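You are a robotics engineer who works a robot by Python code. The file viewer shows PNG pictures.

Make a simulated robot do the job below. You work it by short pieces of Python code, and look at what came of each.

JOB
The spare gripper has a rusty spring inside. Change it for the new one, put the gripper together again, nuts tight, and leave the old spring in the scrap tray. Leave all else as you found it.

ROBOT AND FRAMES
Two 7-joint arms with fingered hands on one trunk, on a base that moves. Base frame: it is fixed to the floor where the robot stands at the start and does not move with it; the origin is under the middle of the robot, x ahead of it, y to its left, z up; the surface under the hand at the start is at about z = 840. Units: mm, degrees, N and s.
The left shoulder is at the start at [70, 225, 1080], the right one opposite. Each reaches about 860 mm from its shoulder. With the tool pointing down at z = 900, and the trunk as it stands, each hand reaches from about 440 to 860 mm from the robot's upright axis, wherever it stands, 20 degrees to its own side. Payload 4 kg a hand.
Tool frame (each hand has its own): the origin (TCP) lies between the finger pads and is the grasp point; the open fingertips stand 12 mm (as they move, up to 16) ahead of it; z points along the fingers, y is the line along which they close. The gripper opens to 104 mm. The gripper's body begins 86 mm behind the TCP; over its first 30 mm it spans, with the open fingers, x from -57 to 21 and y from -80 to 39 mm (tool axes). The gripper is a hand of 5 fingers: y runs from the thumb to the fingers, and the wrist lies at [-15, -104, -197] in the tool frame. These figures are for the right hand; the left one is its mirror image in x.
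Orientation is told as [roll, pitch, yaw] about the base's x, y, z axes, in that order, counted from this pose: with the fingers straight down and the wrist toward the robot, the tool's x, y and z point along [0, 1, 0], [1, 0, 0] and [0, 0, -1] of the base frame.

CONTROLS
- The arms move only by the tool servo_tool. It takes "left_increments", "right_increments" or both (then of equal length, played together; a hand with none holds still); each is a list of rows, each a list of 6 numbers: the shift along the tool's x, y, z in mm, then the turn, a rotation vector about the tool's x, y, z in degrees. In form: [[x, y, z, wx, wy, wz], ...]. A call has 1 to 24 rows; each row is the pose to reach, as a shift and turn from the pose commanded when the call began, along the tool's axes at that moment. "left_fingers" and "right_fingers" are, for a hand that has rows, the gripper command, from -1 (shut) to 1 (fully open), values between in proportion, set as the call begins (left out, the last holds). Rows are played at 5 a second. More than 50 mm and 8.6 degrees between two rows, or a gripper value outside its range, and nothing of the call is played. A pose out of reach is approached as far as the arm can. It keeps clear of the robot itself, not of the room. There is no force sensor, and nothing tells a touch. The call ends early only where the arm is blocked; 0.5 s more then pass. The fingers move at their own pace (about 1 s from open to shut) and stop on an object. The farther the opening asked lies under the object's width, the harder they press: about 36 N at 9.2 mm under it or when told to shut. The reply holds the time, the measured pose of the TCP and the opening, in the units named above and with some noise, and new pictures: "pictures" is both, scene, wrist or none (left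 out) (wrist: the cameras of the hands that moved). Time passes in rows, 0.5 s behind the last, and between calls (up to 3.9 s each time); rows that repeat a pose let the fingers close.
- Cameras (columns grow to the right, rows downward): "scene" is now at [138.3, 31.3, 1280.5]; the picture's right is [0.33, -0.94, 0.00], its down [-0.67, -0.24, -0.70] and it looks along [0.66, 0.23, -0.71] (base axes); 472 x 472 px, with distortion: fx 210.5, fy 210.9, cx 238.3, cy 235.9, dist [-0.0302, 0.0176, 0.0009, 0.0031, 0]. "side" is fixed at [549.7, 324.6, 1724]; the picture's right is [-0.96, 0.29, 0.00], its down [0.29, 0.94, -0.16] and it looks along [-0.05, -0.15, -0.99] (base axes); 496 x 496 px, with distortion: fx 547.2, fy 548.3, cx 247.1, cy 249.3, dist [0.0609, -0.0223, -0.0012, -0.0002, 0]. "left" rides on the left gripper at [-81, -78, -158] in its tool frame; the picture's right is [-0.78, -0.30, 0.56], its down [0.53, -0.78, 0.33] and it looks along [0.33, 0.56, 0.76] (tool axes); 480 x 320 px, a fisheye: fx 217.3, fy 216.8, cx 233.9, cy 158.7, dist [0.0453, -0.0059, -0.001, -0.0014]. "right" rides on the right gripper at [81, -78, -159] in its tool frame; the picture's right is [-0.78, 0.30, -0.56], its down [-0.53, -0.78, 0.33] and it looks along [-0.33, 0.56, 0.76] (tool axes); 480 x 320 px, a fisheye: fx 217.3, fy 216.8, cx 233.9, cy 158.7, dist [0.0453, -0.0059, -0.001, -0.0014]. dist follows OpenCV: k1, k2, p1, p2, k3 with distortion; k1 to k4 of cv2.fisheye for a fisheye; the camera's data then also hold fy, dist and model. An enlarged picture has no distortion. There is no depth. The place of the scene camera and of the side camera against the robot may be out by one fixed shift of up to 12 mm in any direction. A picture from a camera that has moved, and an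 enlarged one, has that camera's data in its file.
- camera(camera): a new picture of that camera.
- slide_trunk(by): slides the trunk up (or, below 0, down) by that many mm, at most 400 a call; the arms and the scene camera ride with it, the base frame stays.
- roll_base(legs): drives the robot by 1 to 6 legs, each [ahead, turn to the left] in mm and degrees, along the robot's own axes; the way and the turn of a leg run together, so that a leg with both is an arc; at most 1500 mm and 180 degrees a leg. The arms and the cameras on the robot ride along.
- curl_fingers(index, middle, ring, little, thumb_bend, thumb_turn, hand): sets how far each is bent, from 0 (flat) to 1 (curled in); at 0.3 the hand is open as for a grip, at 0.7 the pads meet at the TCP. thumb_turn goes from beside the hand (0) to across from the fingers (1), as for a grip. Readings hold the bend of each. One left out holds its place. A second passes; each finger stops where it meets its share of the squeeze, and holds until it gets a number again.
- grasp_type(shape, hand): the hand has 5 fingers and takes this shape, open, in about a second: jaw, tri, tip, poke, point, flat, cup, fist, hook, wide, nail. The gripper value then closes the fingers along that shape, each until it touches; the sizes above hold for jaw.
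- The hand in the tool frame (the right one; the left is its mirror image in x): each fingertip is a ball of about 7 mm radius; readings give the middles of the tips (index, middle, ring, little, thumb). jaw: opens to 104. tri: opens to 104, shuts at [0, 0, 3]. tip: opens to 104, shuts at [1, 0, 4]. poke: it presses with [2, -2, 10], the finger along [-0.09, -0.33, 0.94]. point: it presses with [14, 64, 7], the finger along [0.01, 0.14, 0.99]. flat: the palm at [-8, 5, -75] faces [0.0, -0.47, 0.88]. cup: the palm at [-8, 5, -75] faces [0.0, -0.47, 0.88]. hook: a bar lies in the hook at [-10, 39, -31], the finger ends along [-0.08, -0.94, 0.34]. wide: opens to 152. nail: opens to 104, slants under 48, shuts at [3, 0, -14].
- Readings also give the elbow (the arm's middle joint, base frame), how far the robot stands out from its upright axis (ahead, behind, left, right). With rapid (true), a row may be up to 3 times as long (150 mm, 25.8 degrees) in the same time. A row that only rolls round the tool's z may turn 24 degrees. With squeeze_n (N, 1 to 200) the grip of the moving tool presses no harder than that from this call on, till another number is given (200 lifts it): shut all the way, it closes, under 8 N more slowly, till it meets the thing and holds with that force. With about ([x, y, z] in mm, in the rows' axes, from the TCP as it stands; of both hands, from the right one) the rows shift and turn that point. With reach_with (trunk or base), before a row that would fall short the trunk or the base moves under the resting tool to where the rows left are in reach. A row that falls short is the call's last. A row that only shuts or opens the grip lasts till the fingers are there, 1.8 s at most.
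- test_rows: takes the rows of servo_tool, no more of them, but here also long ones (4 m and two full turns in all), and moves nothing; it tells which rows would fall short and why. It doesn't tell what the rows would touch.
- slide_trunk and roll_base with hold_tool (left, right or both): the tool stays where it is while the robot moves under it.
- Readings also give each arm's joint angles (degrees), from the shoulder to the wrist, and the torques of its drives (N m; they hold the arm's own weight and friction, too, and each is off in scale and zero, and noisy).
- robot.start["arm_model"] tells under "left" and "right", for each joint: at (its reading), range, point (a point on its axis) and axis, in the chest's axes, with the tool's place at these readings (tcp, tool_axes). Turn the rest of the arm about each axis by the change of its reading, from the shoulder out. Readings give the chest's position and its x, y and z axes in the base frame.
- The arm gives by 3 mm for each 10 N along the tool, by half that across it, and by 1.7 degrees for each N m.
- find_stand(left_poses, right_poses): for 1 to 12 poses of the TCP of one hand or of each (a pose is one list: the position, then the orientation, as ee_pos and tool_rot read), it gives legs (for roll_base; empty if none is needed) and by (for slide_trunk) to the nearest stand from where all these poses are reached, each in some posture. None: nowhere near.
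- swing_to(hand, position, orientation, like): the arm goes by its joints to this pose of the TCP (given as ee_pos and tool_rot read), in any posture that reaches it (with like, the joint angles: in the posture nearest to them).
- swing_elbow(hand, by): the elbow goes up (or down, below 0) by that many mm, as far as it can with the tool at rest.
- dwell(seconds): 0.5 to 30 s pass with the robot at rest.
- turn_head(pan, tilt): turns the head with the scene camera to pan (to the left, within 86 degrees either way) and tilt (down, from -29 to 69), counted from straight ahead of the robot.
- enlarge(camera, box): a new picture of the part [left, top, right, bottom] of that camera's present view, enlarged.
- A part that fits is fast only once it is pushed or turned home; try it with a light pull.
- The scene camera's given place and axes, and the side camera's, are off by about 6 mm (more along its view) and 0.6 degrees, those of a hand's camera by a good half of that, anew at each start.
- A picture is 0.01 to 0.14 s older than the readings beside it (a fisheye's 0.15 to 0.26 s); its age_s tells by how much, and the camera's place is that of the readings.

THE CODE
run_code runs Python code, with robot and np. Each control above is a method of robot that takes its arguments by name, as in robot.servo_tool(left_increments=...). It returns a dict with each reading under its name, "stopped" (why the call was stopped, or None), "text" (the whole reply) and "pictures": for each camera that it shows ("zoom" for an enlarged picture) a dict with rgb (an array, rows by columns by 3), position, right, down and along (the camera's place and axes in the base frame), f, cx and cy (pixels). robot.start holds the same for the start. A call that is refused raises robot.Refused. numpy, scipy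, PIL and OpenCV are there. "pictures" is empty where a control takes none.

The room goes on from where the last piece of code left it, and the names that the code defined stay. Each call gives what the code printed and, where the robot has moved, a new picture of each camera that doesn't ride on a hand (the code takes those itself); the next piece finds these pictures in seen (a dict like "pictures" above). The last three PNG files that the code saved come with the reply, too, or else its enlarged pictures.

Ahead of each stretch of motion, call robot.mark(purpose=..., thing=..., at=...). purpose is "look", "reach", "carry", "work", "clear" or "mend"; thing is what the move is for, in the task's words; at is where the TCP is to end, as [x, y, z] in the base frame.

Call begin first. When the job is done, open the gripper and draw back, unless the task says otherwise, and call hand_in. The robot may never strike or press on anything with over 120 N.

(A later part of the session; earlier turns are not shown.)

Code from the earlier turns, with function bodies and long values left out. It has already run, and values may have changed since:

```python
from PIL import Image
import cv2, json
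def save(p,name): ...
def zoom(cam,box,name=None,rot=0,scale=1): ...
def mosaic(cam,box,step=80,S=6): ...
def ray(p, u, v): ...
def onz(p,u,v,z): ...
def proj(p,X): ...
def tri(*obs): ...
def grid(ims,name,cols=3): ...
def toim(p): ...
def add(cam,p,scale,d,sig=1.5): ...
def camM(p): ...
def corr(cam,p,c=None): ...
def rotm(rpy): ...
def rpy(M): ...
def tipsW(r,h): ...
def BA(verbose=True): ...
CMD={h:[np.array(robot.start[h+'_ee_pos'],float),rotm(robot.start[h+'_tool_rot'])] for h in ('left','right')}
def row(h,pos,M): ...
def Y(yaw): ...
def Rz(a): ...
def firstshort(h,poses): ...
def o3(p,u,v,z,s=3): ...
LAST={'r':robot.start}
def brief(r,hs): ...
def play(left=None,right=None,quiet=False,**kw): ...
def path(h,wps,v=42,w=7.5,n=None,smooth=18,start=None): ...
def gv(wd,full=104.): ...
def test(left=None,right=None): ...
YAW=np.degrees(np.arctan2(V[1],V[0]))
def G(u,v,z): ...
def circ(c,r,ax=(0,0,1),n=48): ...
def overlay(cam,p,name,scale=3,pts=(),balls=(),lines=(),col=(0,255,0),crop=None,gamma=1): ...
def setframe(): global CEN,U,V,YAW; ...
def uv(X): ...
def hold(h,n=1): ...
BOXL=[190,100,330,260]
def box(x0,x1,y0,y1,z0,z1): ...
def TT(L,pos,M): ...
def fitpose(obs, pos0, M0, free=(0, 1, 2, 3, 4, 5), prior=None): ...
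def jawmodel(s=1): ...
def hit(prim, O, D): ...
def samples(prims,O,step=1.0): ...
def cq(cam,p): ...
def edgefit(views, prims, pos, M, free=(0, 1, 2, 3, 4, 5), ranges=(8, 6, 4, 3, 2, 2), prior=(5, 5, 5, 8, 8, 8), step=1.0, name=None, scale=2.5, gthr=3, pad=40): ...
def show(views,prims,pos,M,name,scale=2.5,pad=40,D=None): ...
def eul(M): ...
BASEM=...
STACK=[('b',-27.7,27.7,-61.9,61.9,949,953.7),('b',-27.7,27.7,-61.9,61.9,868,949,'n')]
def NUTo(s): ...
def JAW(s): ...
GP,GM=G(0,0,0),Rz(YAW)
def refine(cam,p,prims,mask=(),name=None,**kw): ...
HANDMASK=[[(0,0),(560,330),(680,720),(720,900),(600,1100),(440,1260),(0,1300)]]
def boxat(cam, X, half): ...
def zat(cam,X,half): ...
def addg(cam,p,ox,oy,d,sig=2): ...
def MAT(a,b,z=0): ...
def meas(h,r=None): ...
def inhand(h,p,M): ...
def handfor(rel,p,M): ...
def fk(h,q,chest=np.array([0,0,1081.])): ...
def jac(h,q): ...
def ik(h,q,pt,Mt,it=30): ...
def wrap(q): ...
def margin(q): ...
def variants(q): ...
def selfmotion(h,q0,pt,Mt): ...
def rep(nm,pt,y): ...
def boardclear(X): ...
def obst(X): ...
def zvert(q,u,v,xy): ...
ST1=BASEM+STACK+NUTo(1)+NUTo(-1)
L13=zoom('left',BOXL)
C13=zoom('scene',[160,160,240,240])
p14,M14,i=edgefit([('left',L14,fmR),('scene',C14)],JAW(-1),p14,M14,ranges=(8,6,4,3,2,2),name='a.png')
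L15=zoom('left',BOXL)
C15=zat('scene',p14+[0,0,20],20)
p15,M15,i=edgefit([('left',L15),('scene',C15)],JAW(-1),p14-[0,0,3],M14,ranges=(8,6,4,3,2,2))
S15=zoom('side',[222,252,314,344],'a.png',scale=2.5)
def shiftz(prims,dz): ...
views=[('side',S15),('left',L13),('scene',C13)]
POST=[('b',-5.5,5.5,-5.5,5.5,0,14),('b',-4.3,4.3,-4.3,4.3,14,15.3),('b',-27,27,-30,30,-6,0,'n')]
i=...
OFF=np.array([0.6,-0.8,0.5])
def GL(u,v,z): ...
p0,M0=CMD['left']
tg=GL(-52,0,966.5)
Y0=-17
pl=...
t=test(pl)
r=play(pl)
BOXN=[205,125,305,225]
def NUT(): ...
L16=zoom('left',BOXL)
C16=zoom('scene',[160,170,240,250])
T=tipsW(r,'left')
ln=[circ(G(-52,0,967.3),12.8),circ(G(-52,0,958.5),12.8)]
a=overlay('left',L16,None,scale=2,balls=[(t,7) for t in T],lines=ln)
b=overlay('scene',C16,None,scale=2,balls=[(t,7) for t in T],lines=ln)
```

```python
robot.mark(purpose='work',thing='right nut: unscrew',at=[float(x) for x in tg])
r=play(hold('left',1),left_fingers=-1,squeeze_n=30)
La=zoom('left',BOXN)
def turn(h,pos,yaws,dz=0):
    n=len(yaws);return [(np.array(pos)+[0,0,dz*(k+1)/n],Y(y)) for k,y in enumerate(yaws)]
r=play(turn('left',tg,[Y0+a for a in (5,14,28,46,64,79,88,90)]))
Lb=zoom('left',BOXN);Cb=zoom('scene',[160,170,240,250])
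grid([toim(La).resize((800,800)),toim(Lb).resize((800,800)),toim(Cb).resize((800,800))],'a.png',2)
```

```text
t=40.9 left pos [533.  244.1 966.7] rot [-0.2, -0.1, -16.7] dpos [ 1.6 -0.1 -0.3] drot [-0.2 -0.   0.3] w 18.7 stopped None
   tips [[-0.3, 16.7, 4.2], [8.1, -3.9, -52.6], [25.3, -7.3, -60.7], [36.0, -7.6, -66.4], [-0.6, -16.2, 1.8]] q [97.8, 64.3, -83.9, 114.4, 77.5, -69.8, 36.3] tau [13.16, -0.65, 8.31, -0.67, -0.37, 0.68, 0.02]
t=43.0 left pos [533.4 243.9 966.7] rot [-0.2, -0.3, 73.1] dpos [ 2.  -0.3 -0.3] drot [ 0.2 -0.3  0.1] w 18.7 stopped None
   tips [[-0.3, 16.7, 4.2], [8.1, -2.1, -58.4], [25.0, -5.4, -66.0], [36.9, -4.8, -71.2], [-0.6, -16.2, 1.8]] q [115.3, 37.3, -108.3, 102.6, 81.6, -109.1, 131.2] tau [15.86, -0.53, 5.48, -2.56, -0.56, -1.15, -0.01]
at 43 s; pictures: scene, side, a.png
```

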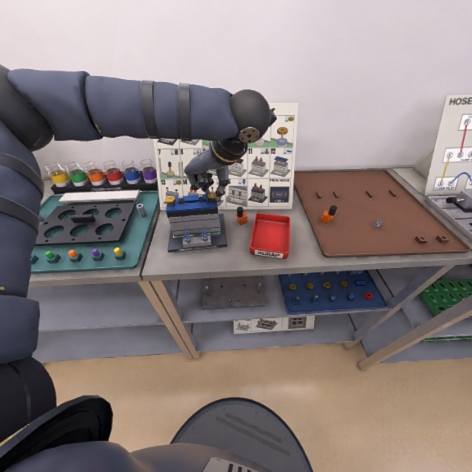

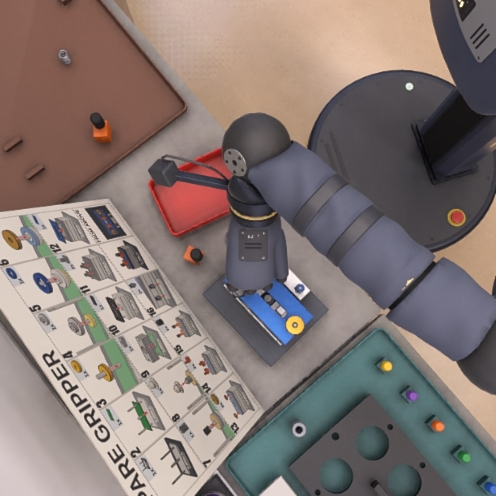

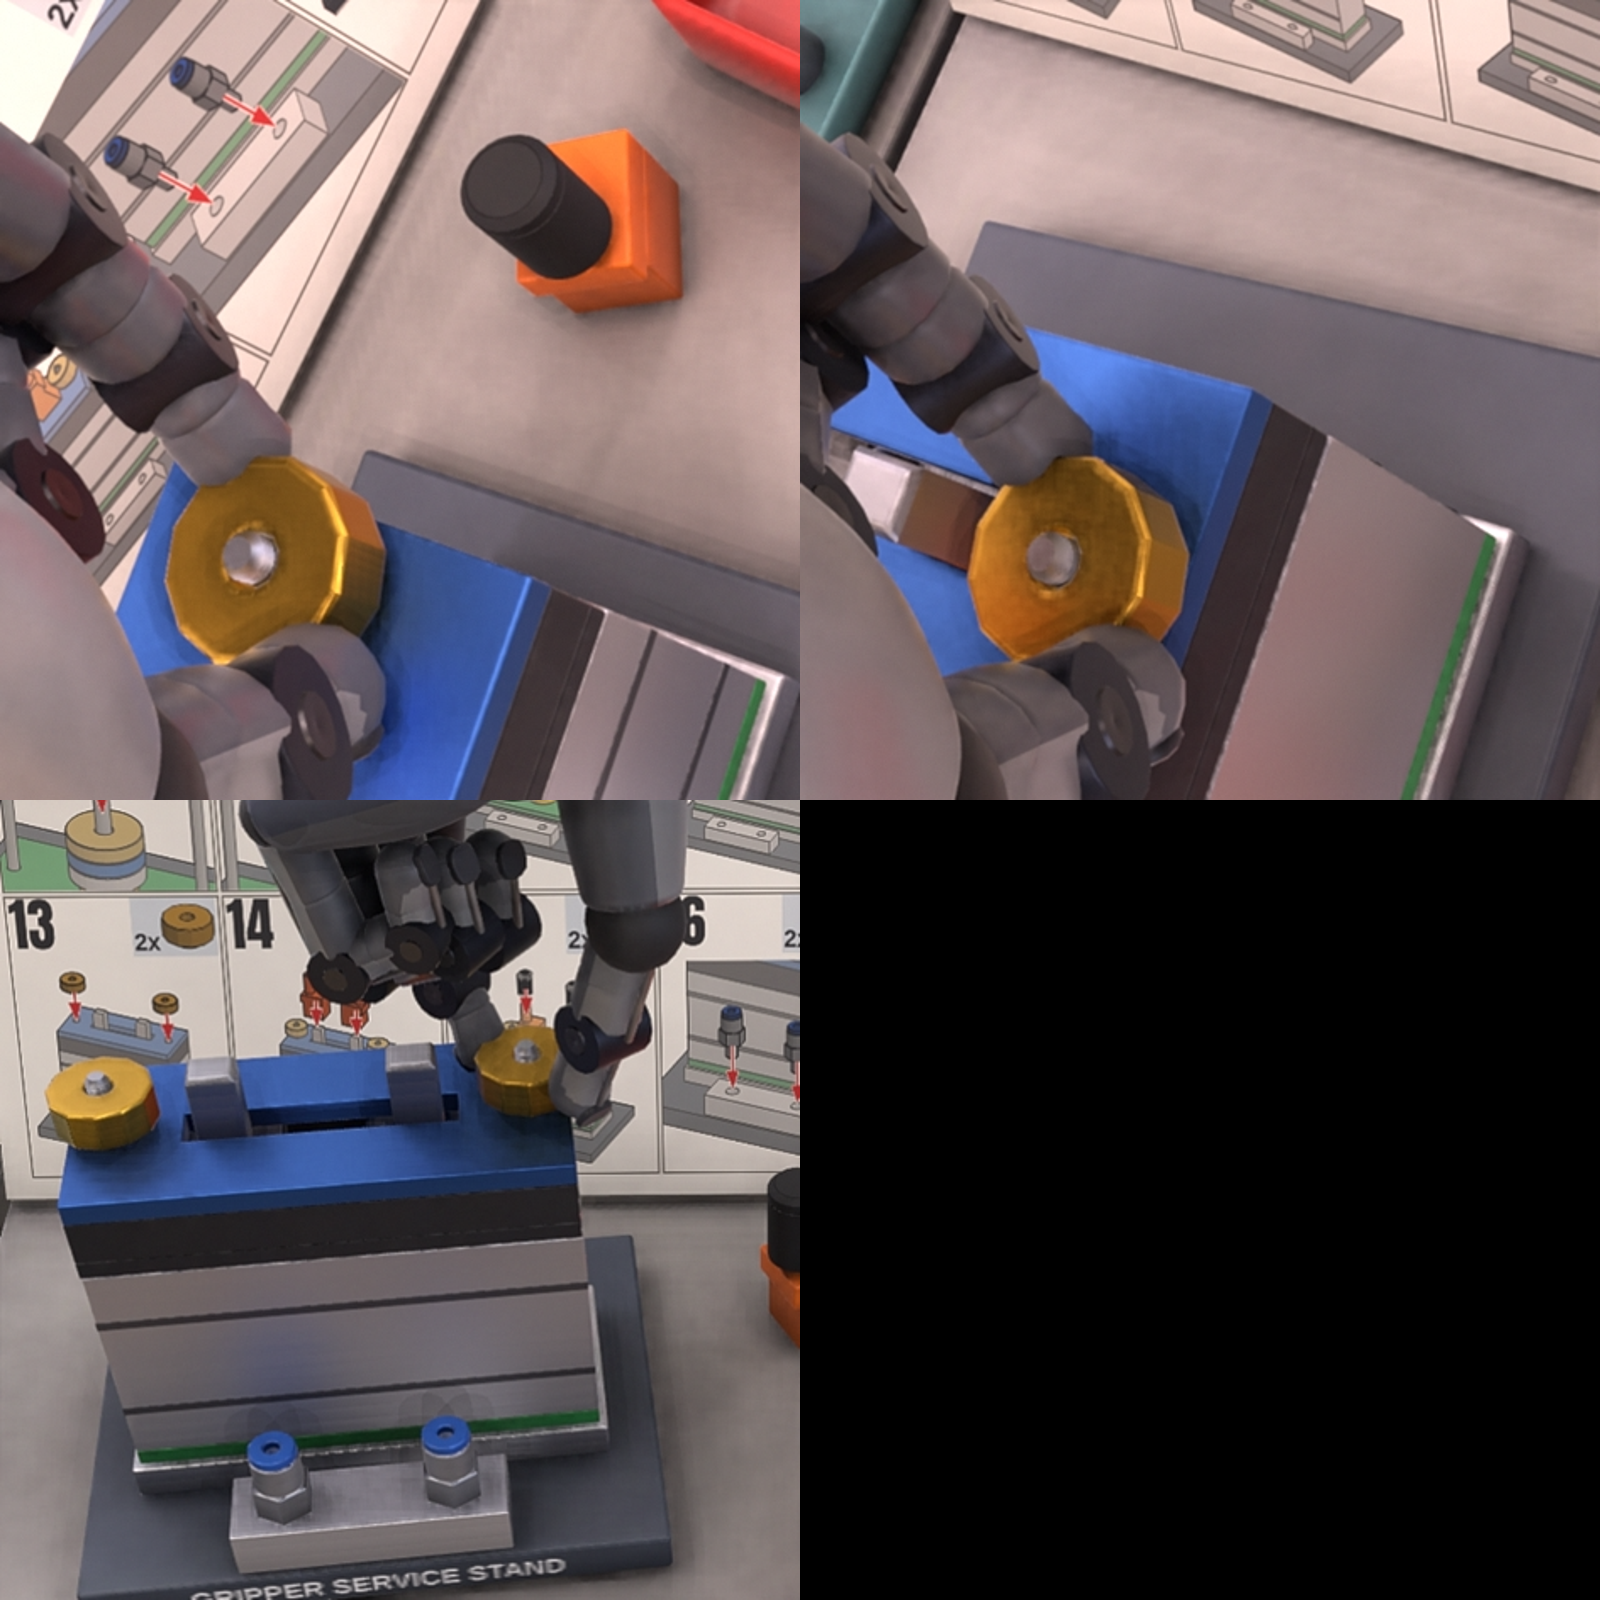

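```python
def NUT(): return [('c',0,0,12.8,4.8,13.6),('c',0,0,3.6,0,13.6,'t')]
def stroke(pos,y0,y1,sq=18,dz=0,first=False,wopen=38):
    """open, swing back to y0, grip, turn to y1"""
    pos=np.array(pos,float)
    fr=np.array([.12,.36,.62,.85,.98,1.])
    if not first:
        yc=rpy(CMD['left'][1])[2];pc=CMD['left'][0].copy()
        ps=hold('left',1)+[(pc+(pos-pc)*f,Y(yc+(y0-yc)*f)) for f in fr]
        play(ps,left_fingers=gv(wopen),quiet=True)
    ps=hold('left',1)+[(pos+[0,0,dz*f],Y(y0+(y1-y0)*f)) for f in fr]
    return play(ps,left_fingers=-1,squeeze_n=sq)
CB=[200,184,226,210]
def nutview(s=-1):
    return zat('scene',G(52*s,0,962),14)
ims=[toim(nutview())]
for k in range(2):
    r=stroke(tg+[0,0,0.3*(k+1)],-17,73,dz=.3)
    ims.append(toim(nutview()))
ims+= [toim(zoom('left',BOXN))]
grid([i.resize((700,700)) for i in ims],'a.png',2)
```

```text
t=48.5 left pos [532.6 244.2 966.7] rot [-0.3, -0.4, 73.4] dpos [ 1.2  0.  -0.9] drot [ 0.3 -0.4  0.4] w 20.8 stopped None
   tips [[-0.1, 16.2, 4.3], [7.4, -3.0, -58.1], [24.8, -4.9, -64.9], [36.7, -5.7, -69.8], [-1.9, -18.0, 2.1]] q [122.3, 34.8, -117.6, 102.6, 86.5, -102.9, 131.8] tau [14.52, -2.03, 5.31, -2.18, 0.02, -0.97, -0.09]
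t=54.1 left pos [532.4 244.2 967.5] rot [0.0, 0.0, 73.2] dpos [ 1.   0.  -0.4] drot [0.  0.  0.2] w 20.6 stopped None
   tips [[-0.4, 17.1, 4.2], [7.5, -2.4, -58.8], [25.6, -3.9, -65.6], [37.5, -6.0, -69.9], [-0.4, -17.0, 2.7]] q [122.0, 34.9, -117.3, 102.4, 86.7, -103.0, 131.8] tau [16.45, -1.65, 5.73, -2.08, -0.34, -1.26, -0.06]
at 54 s; pictures: scene, side, a.png
```

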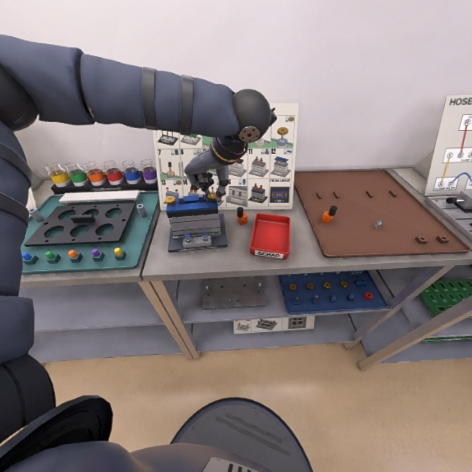

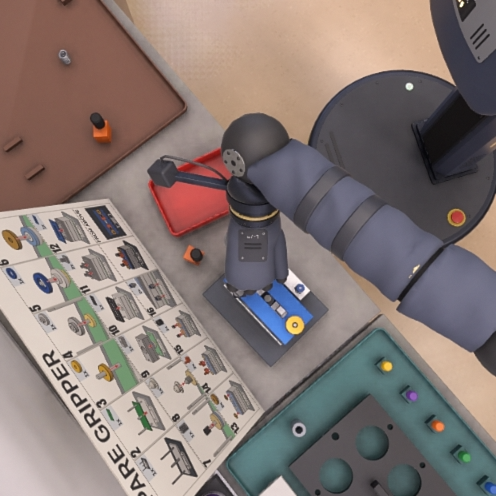

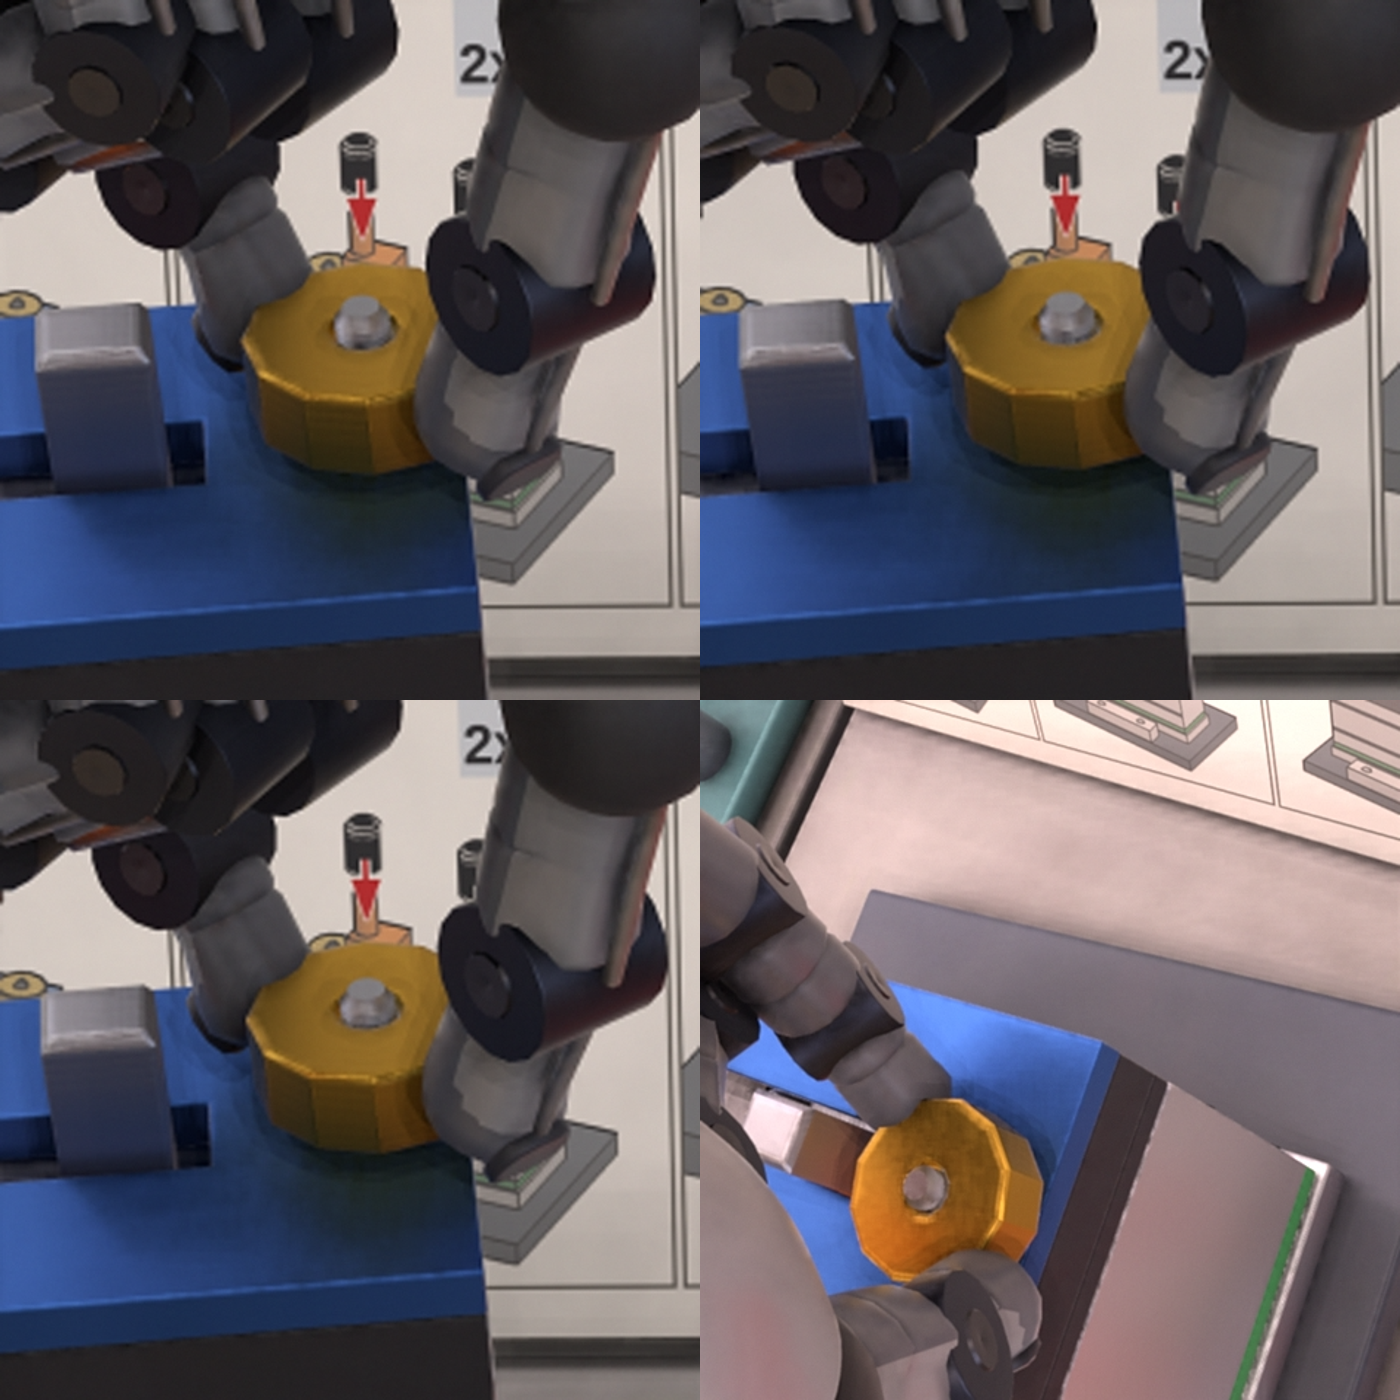

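```python
Cn=zoom('scene',[160,170,240,250])
def nutz(C,s=-1,z0=953.7,name=None):
    refine('scene',C,BASEM+STACK+NUTo(1)+NUTo(-1))
    p,M,i=edgefit([('scene',C)],[('c',0,0,12.8,4.8,13.6)],G(52*s,0,z0),GM,free=(2,),ranges=(3,2,2),name=name);return round(p[2],2),i
for C in (C13,C16,Cb,Cn): print(nutz(C),nutz(C,1))
def crop(C,X,h=42,s=8):
    u,v=proj(cq('scene',C),X)[0];im=np.asarray(C['rgb'],np.uint8)
    Mx=np.array([[1/s,0,u-h],[0,1/s,v-h]]);return Image.fromarray(cv2.warpAffine(im,Mx,(2*h*s,2*h*s),flags=cv2.INTER_CUBIC|cv2.WARP_INVERSE_MAP))
grid([crop(C,G(-52,0,962)) for C in (C16,Cn)],'a.png',2)
```

```text
refine scene object seen shifted by (u,v,z) [ 0.1 -2.2  0.5] rot [ 0.21 -0.4  -0.04] n=586 med=0.47
refine scene object seen shifted by (u,v,z) [ 0.1 -2.2  0.5] rot [ 0.21 -0.4  -0.04] n=586 med=0.47
(np.float64(954.1), 'n=139 med=0.49') (np.float64(954.05), 'n=139 med=0.50')
refine scene object seen shifted by (u,v,z) [ 0.1 -2.7  0.9] rot [-0.01 -0.42 -0.27] n=782 med=0.49
refine scene object seen shifted by (u,v,z) [ 0.1 -2.7  0.9] rot [-0.01 -0.42 -0.27] n=782 med=0.49
(np.float64(954.06), 'n=139 med=0.26') (np.float64(954.07), 'n=133 med=0.48')
refine scene object seen shifted by (u,v,z) [ 0.1 -2.9  1.2] rot [-0.22 -0.56 -0.54] n=798 med=0.49
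refine scene object seen shifted by (u,v,z) [ 0.1 -2.9  1.2] rot [-0.22 -0.56 -0.54] n=798 med=0.49
(np.float64(954.28), 'n=96 med=0.73') (np.float64(953.99), 'n=123 med=0.50')
refine scene object seen shifted by (u,v,z) [ 0.2 -2.9  1.1] rot [-0.21 -0.54 -0.51] n=808 med=0.49
refine scene object seen shifted by (u,v,z) [ 0.2 -2.9  1.1] rot [-0.21 -0.54 -0.51] n=808 med=0.49
(np.float64(954.83), 'n=101 med=0.50') (np.float64(954.03), 'n=126 med=0.50')
at 54 s; pictures: a.png
```

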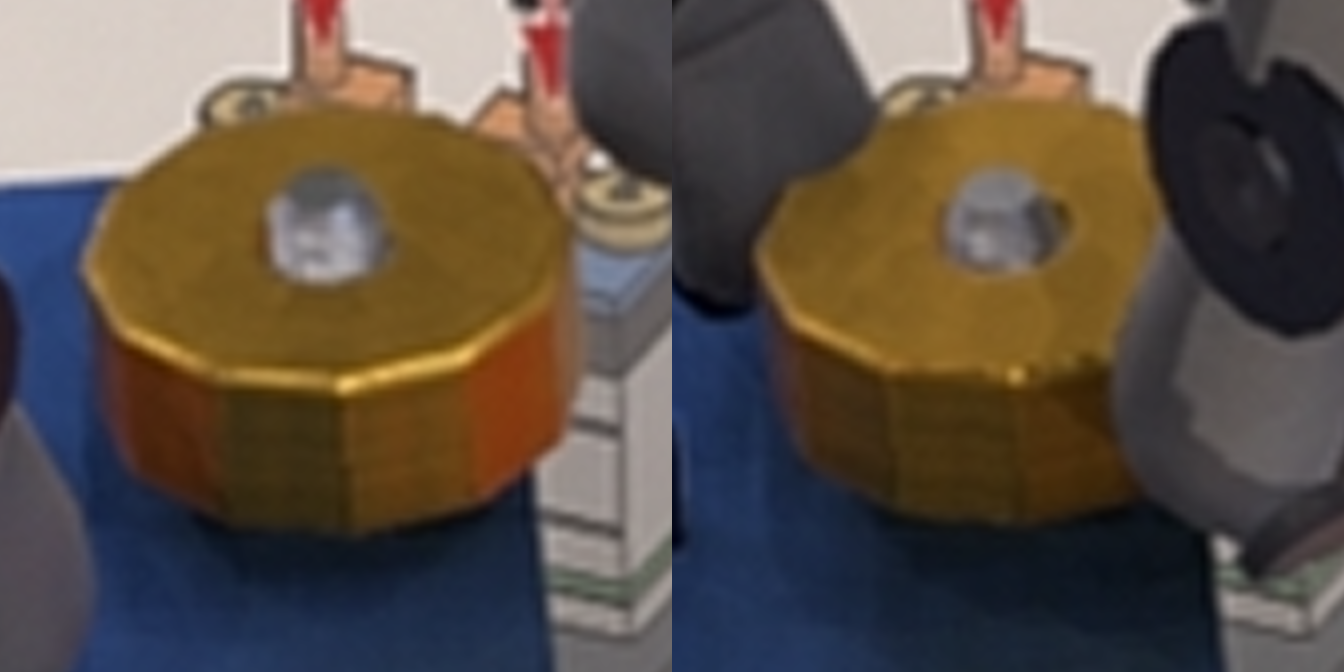

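```python
def nutz(C,s=-1,z0=953.7,name=None):
    import io,contextlib
    with contextlib.redirect_stdout(io.StringIO()): refine('scene',C,BASEM+STACK+NUTo(1)+NUTo(-1))
    p,M,i=edgefit([('scene',C)],[('c',0,0,12.8,4.8,13.6)],G(52*s,0,z0),GM,free=(2,),ranges=(4,3,2,2),name=name);return float(round(p[2]-954.06,2)),i
p0,M0=CMD['left']
r=play([(p0+[0,0,d],M0) for d in (1,2,2.5,2.5)])
Cn=zoom('scene',[160,170,240,250]);print(nutz(Cn,z0=955.5))
grid([crop(C,G(-52,0,962)) for C in (C16,Cn)],'a.png',2)
```

```text
t=55.0 left pos [532.6 243.7 966.5] rot [0.1, -0.1, 73.1] dpos [ 1.2 -0.5 -3.9] drot [0.1 0.1 0.1] w 20.5 stopped None
   tips [[-0.4, 17.1, 4.2], [7.5, -2.4, -58.8], [25.6, -3.9, -65.6], [37.5, -6.0, -69.9], [-0.4, -17.0, 2.7]] q [122.1, 34.8, -117.2, 102.4, 86.7, -103.1, 131.6] tau [17.6, -1.11, 7.77, -2.62, -0.64, -0.89, -0.05]
(0.79, 'n=97 med=0.53')
at 55 s; pictures: scene, side, a.png
```

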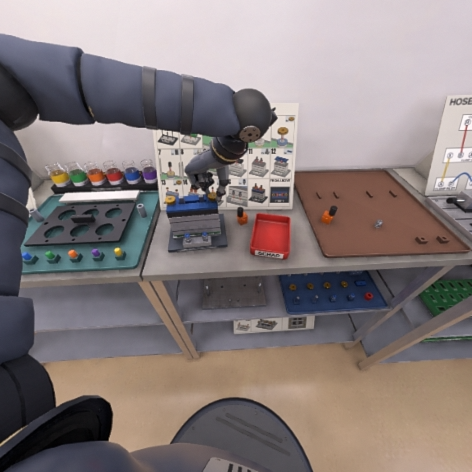

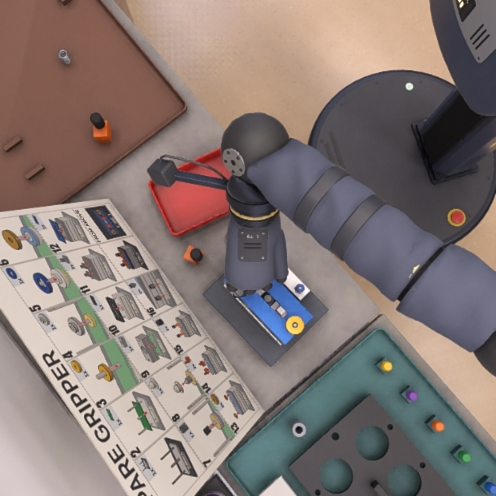

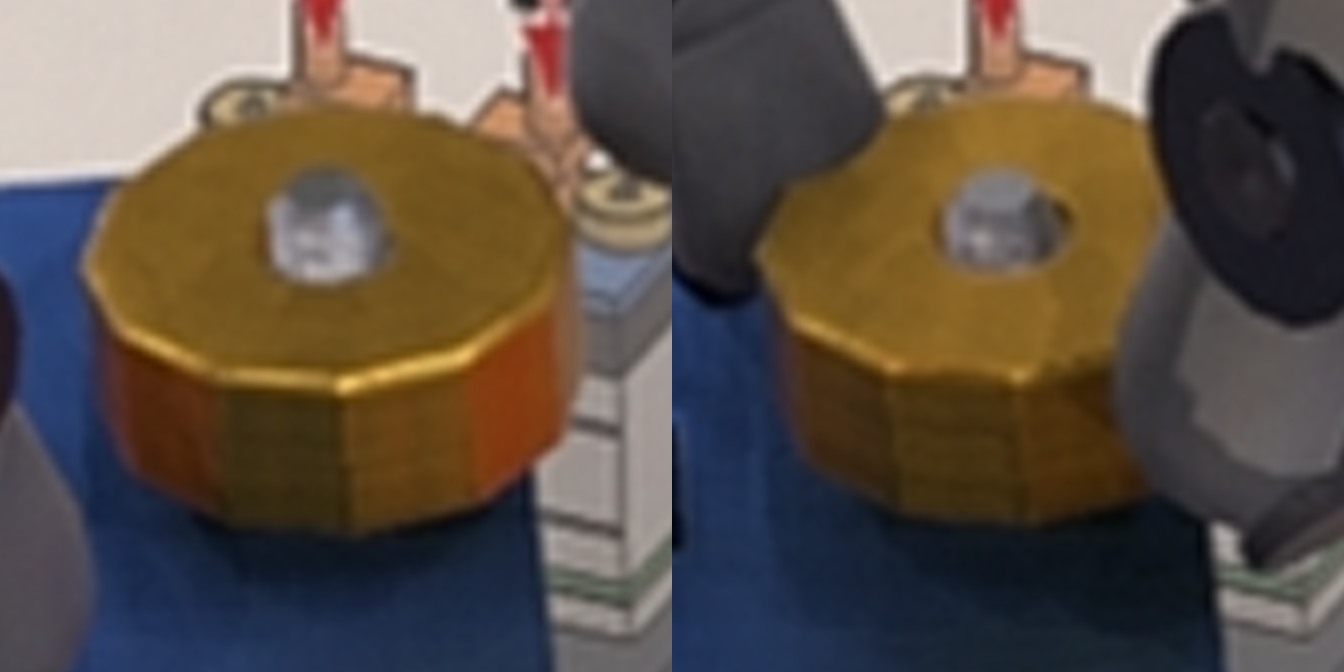

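```python
NR=3
def unscrew(s,base,n0,nmax,pull=1.8):
    n=n0
    while n<nmax:
        r=stroke(base+[0,0,0.25*n],-17,73,dz=.25+pull);n+=1
        C=zoom('scene',[160,170,240,250]);z=nutz(C,s,953.7+.25*n+.5)
        print('stroke',n,'rise',z)
        if z[0]>.25*n+.45: break
    return n,C
NR,Cn=unscrew(-1,tg,NR,8)
grid([crop(C,G(-52,0,962)) for C in (C16,Cn)],'a.png',2)
```

```text
t=60.6 left pos [534.  245.5 968.4] rot [-0.2, -0.2, 73.2] dpos [ 2.6  1.3 -1.4] drot [ 0.1 -0.2  0.2] w 20.4 stopped None
   tips [[0.1, 16.8, 3.4], [9.0, -2.2, -58.7], [25.1, -3.4, -65.8], [36.5, -6.2, -71.1], [-4.0, -18.2, 3.2]] q [122.4, 34.8, -117.5, 102.4, 86.7, -102.9, 131.7] tau [15.26, -2.23, 6.46, -2.37, -0.13, -1.04, -0.11]
stroke 4 rise (0.97, 'n=123 med=0.56')
t=66.0 left pos [532.1 244.5 967.7] rot [-0.1, 0.1, 73.2] dpos [ 0.7  0.3 -2.3] drot [-0.1 -0.1  0.2] w 20.3 stopped None
   tips [[-0.8, 17.3, 4.6], [8.3, -3.4, -58.8], [25.0, -5.7, -64.6], [37.0, -5.2, -70.9], [-1.0, -17.2, 3.1]] q [122.6, 34.7, -117.5, 102.3, 87.1, -102.9, 131.4] tau [16.8, -2.07, 7.41, -3.61, -0.85, -0.92, 0.06]
stroke 5 rise (1.26, 'n=105 med=0.52')
t=71.4 left pos [536.7 244.7 968.4] rot [-0.1, -0.3, 73.2] dpos [ 5.3  0.5 -1.9] drot [ 0.3 -0.2  0.2] w 18.0 stopped None
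   tips [[-0.4, 15.6, 3.9], [7.7, -3.2, -58.9], [24.5, -4.7, -67.1], [37.3, -6.0, -69.6], [-6.7, -16.0, 2.2]] q [122.4, 34.8, -117.5, 102.2, 86.6, -103.0, 131.5] tau [15.62, -1.97, 7.06, -1.22, 0.43, -0.62, -0.11]
stroke 6 rise (1.36, 'n=117 med=0.51')
t=76.5 left pos [532.5 243.5 969.8] rot [-0.1, -0.3, 72.8] dpos [ 1.1 -0.7 -0.8] drot [ 0.3 -0.2 -0.2] w 21.1 stopped None
   tips [[0.2, 17.5, 4.0], [8.2, -3.2, -58.2], [24.8, -6.6, -64.3], [35.8, -7.3, -70.2], [-1.7, -16.9, 2.5]] q [122.4, 34.8, -117.5, 102.4, 86.8, -102.9, 131.3] tau [16.6, -2.32, 7.48, -2.76, -0.34, -0.97, -0.03]
stroke 7 rise (1.95, 'n=98 med=0.52')
t=81.6 left pos [533.7 244.3 968.3] rot [-0.1, -0.1, 72.9] dpos [ 2.3  0.1 -2.5] drot [ 0.1 -0.1 -0.1] w 16.3 stopped None
   tips [[-0.4, 15.9, 2.9], [8.4, -1.7, -58.3], [25.2, -6.0, -65.1], [36.5, -6.0, -71.1], [-0.3, -18.1, 2.4]] q [122.3, 34.8, -117.4, 102.4, 86.6, -102.8, 131.3] tau [15.99, -2.3, 6.5, -2.75, -0.2, -0.75, -0.05]
stroke 8 rise (2.05, 'n=101 med=0.50')
at 82 s; pictures: scene, side, a.png
```

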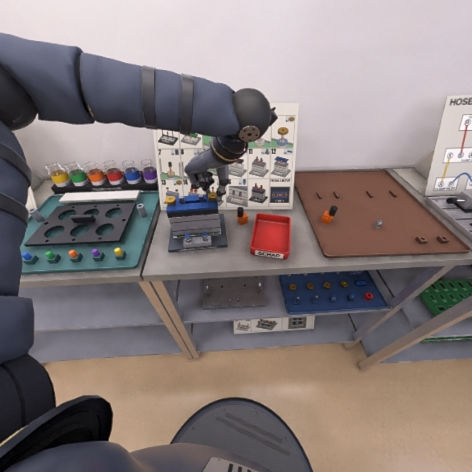

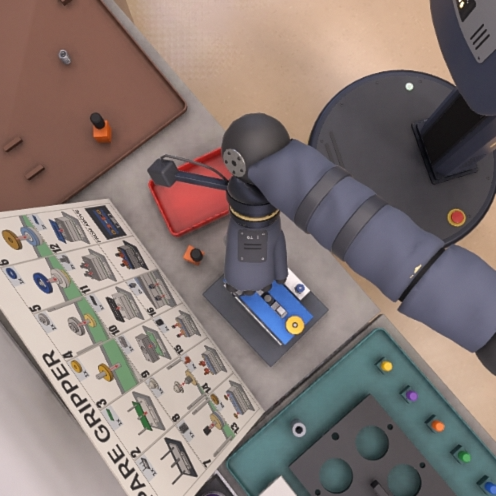

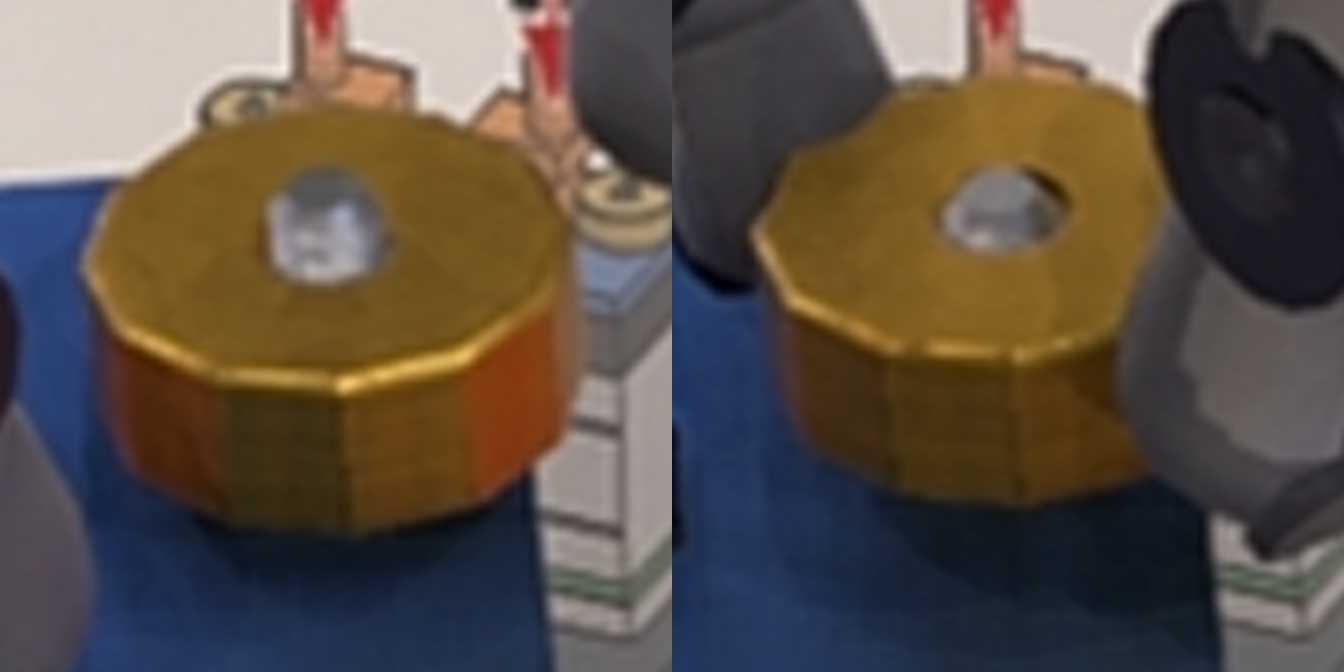

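```python
tg=tg+[0.8,0.2,0]
NR,Cn=unscrew(-1,tg,NR,13,pull=1.2)
Ln=zoom('left',BOXN)
grid([crop(Cn,G(-52,0,962)),toim(Ln).resize((672,672))],'a.png',2)
```

```text
t=86.6 left pos [533.  244.5 969.1] rot [-0.1, 0.0, 73.0] dpos [ 0.8  0.1 -1.4] drot [-0.  -0.1 -0. ] w 18.5 stopped None
   tips [[-0.7, 15.6, 4.3], [8.6, -2.2, -59.1], [24.6, -4.8, -65.6], [36.8, -7.0, -69.7], [-0.1, -17.8, 3.0]] q [122.5, 34.9, -117.6, 102.5, 86.8, -102.7, 131.4] tau [16.41, -2.23, 7.44, -3.27, -0.49, -0.62, -0.02]
stroke 9 rise (2.32, 'n=94 med=0.52')
t=92.1 left pos [532.3 245.3 969.1] rot [0.0, 0.1, 72.8] dpos [ 0.1  0.9 -1.6] drot [-0.1  0.  -0.2] w 18.3 stopped None
   tips [[-0.6, 16.2, 4.2], [7.5, -1.8, -59.1], [24.5, -4.0, -66.8], [37.0, -4.3, -69.5], [0.8, -17.7, 2.8]] q [122.7, 34.7, -117.8, 102.2, 87.1, -102.6, 131.0] tau [15.8, -2.69, 7.12, -2.87, -0.62, -0.19, 0.0]
stroke 10 rise (2.57, 'n=92 med=0.70')
t=97.2 left pos [532.5 245.1 969.4] rot [-0.2, -0.2, 72.8] dpos [ 0.3  0.7 -1.6] drot [ 0.1 -0.2 -0.2] w 20.2 stopped None
   tips [[0.4, 16.1, 4.2], [9.5, -3.5, -57.2], [24.9, -5.7, -65.0], [36.6, -5.8, -70.2], [0.1, -17.9, 3.3]] q [122.6, 34.8, -117.6, 102.4, 86.8, -102.8, 131.2] tau [15.63, -2.26, 7.03, -3.07, -0.53, -0.61, 0.0]
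stroke 11 rise (2.82, 'n=99 med=0.52')
t=102.3 left pos [532.2 244.8 969.5] rot [0.0, 0.2, 73.0] dpos [-0.   0.4 -1.7] drot [-0.2  0.1 -0. ] w 19.7 stopped None
   tips [[0.6, 17.1, 3.6], [7.2, -2.2, -58.4], [24.5, -5.1, -65.8], [36.6, -6.4, -69.7], [0.1, -18.5, 2.8]] q [122.6, 34.9, -117.5, 102.3, 87.1, -102.8, 131.2] tau [15.49, -2.2, 7.11, -2.37, -0.09, -0.75, 0.01]
stroke 12 rise (2.98, 'n=93 med=0.75')
t=107.5 left pos [533.3 244.6 970.3] rot [-0.2, -0.1, 72.8] dpos [ 1.1  0.2 -1.2] drot [ 0.  -0.2 -0.2] w 17.8 stopped None
   tips [[-0.2, 15.9, 4.0], [8.5, -2.3, -57.9], [24.6, -5.6, -65.5], [36.8, -5.0, -70.6], [0.0, -17.6, 3.1]] q [122.9, 34.8, -117.8, 102.4, 86.9, -102.6, 131.2] tau [15.45, -2.39, 6.69, -2.8, -0.17, -0.72, -0.04]
stroke 13 rise (3.24, 'n=101 med=0.53')
at 107 s; pictures: scene, side, a.png
```

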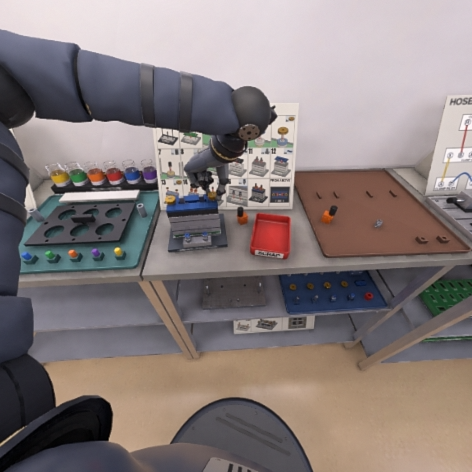

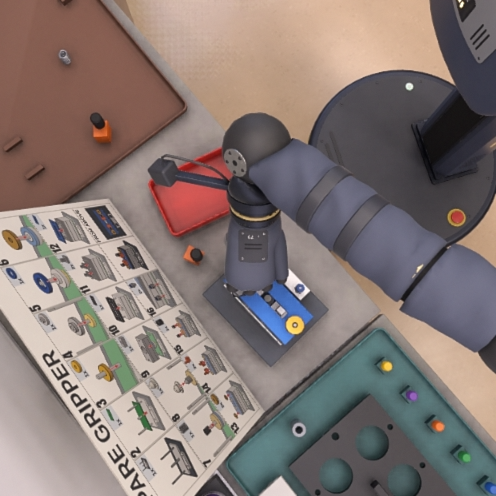

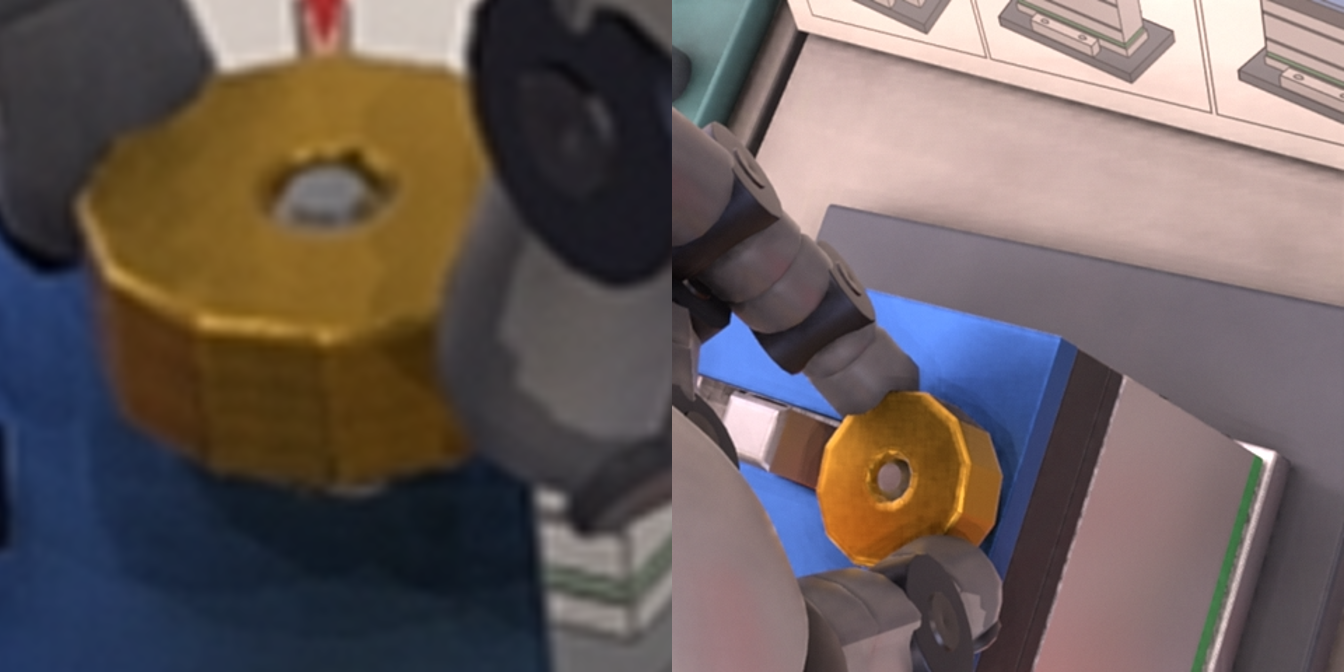

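```python
NC_R=np.array([531.6,243.8,0])
p0,M0=CMD['left']
robot.mark(purpose='work',thing='right nut: spin it up with a fingertip',at=[float(x) for x in NC_R+[0,0,981]])
r=play(hold('left',1)+path('left',[(p0+[0,0,12],60),(NC_R+[-4,-3,998],YAW)],v=12,w=8),left_fingers=gv(38))
r=robot.grasp_type(shape='poke',hand='left');LAST['r']=r;brief(r,['left'])
Lp=zoom('left',BOXN);Cp=zoom('scene',[170,150,250,230])
T=tipsW(r,'left')
grid([overlay('left',Lp,None,scale=1.7,balls=[(t,7) for t in T]),overlay('scene',Cp,None,scale=1.7,balls=[(t,7) for t in T])],'a.png',2)
```

```text
t=110.6 left pos [526.7 240.6 997.1] rot [0.1, -0.1, 26.9] dpos [-0.9 -0.2 -0.9] drot [ 0.1 -0.  -0.3] w 38.2 stopped None
   tips [[0.0, 25.8, 4.8], [8.5, -3.6, -47.4], [24.6, -7.3, -54.8], [36.2, -8.2, -62.1], [-0.2, -27.1, 3.4]] q [127.7, 49.6, -114.3, 115.4, 76.5, -84.3, 90.0] tau [12.82, -3.16, 6.69, -2.41, -0.83, 0.04, 0.06]
t=112.2 left pos [526.6 240.6 997. ] rot [0.1, -0.1, 27.0] dpos [-1.  -0.2 -1. ] drot [ 0.1 -0.  -0.2] w 0.0 stopped None
   tips [[-2.2, 5.4, 4.3], [8.5, -2.4, -42.3], [25.4, -7.0, -50.6], [38.6, -8.0, -55.9], [-10.3, 0.1, -38.5]] q [127.7, 49.6, -114.3, 115.4, 76.5, -84.3, 90.2] tau [13.25, -3.49, 6.64, -2.52, -0.72, 0.0, -0.04]
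at 112 s; pictures: scene, side, a.png
```

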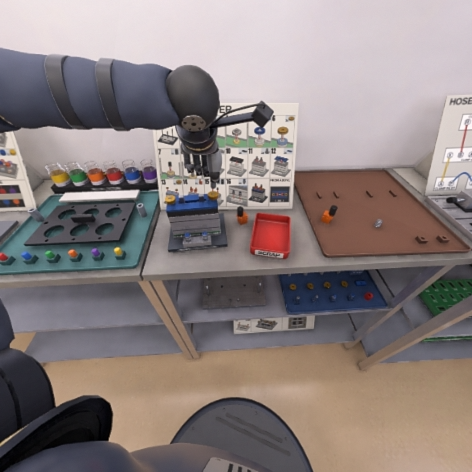

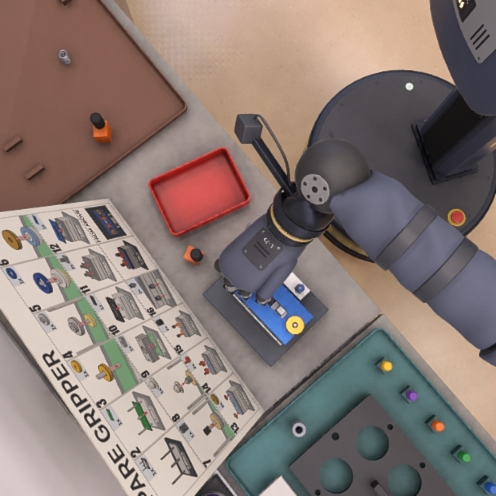

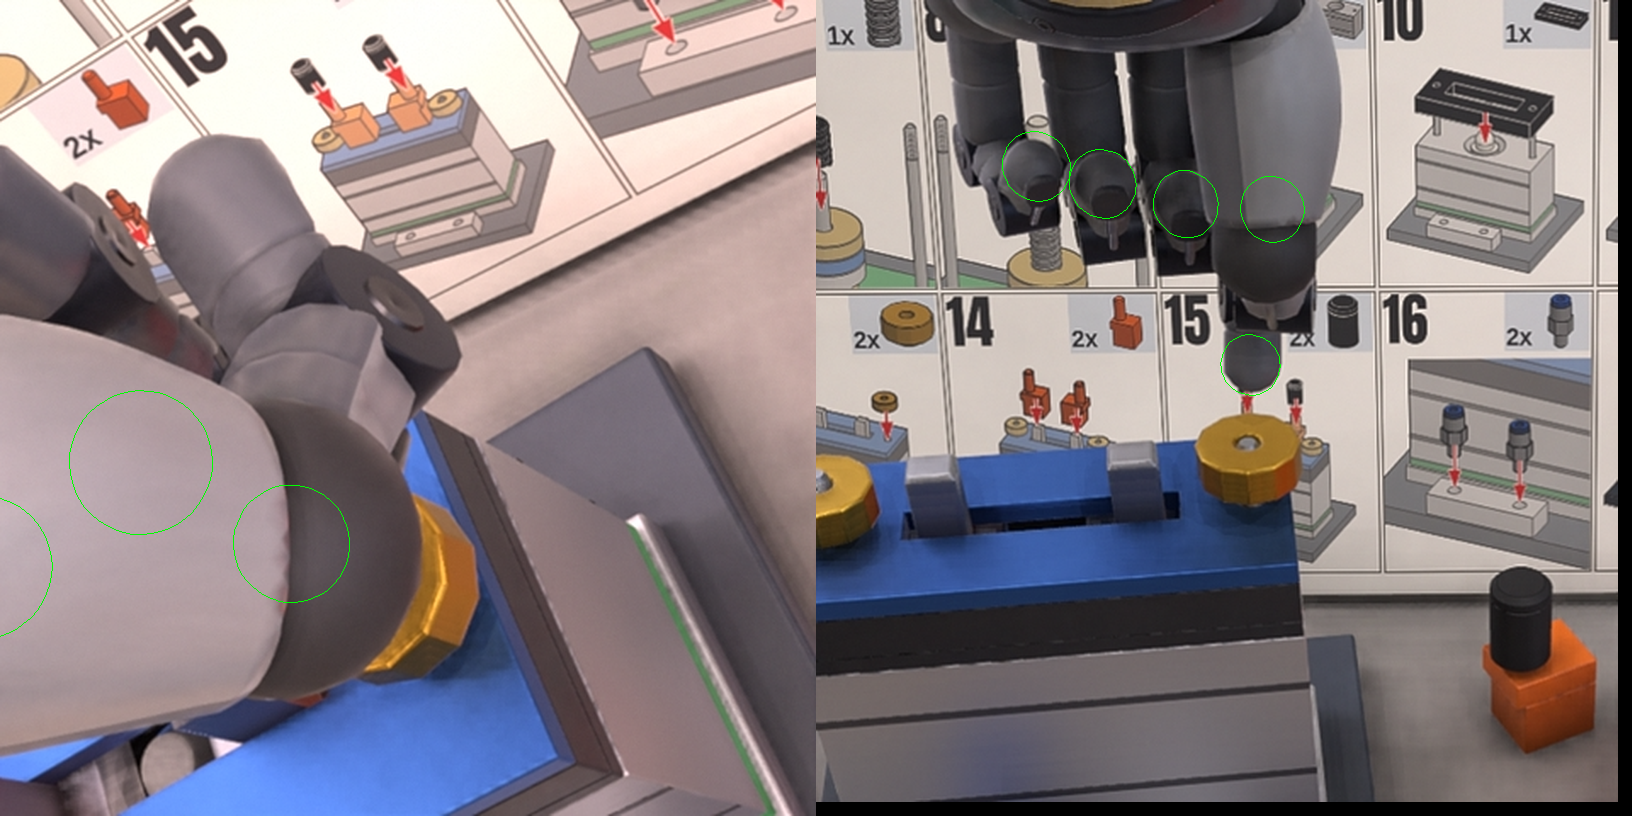

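```python
FT=np.array([-2.2,5.4,11.5])
def crankpose(c,ang,ztop,rad=8.5):
    a=np.radians(ang);X=np.array([c[0]+rad*np.cos(a),c[1]+rad*np.sin(a),ztop]);M=Y(YAW)
    return (X-M@FT,M)
A0=YAW+180;zt=967.3+0.5+3.25
ps=[crankpose(NC_R,A0,zt+d) for d in (9,3,-.5,-2.5)]+[crankpose(NC_R,A0+a,zt-2.5+a/360) for a in (12,36,66,96,126,156,186,216,246,276,306,332,352,360)]
r=play(ps)
Cn=zoom('scene',[160,170,240,250]);print(nutz(Cn,-1,953.7+4))
grid([crop(Cn,G(-52,0,970),60,6)],'a.png',1)
```

```text
t=116.2 left pos [517.9 239.7 982.2] rot [0.1, -0.1, 27.0] dpos [-0.3  0.3  1.2] drot [ 0.1 -0.  -0.2] w 0.0 stopped None
   tips [[-2.9, 1.7, 3.7], [9.0, -3.5, -47.1], [25.6, -6.5, -55.2], [36.8, -8.0, -60.8], [-6.2, -2.7, -41.1]] q [126.5, 50.6, -115.1, 118.5, 74.5, -83.9, 93.0] tau [12.32, -3.64, 6.65, -2.61, -0.63, 0.06, 0.0]
(3.02, 'n=127 med=0.75')
at 116 s; pictures: scene, side, a.png
```

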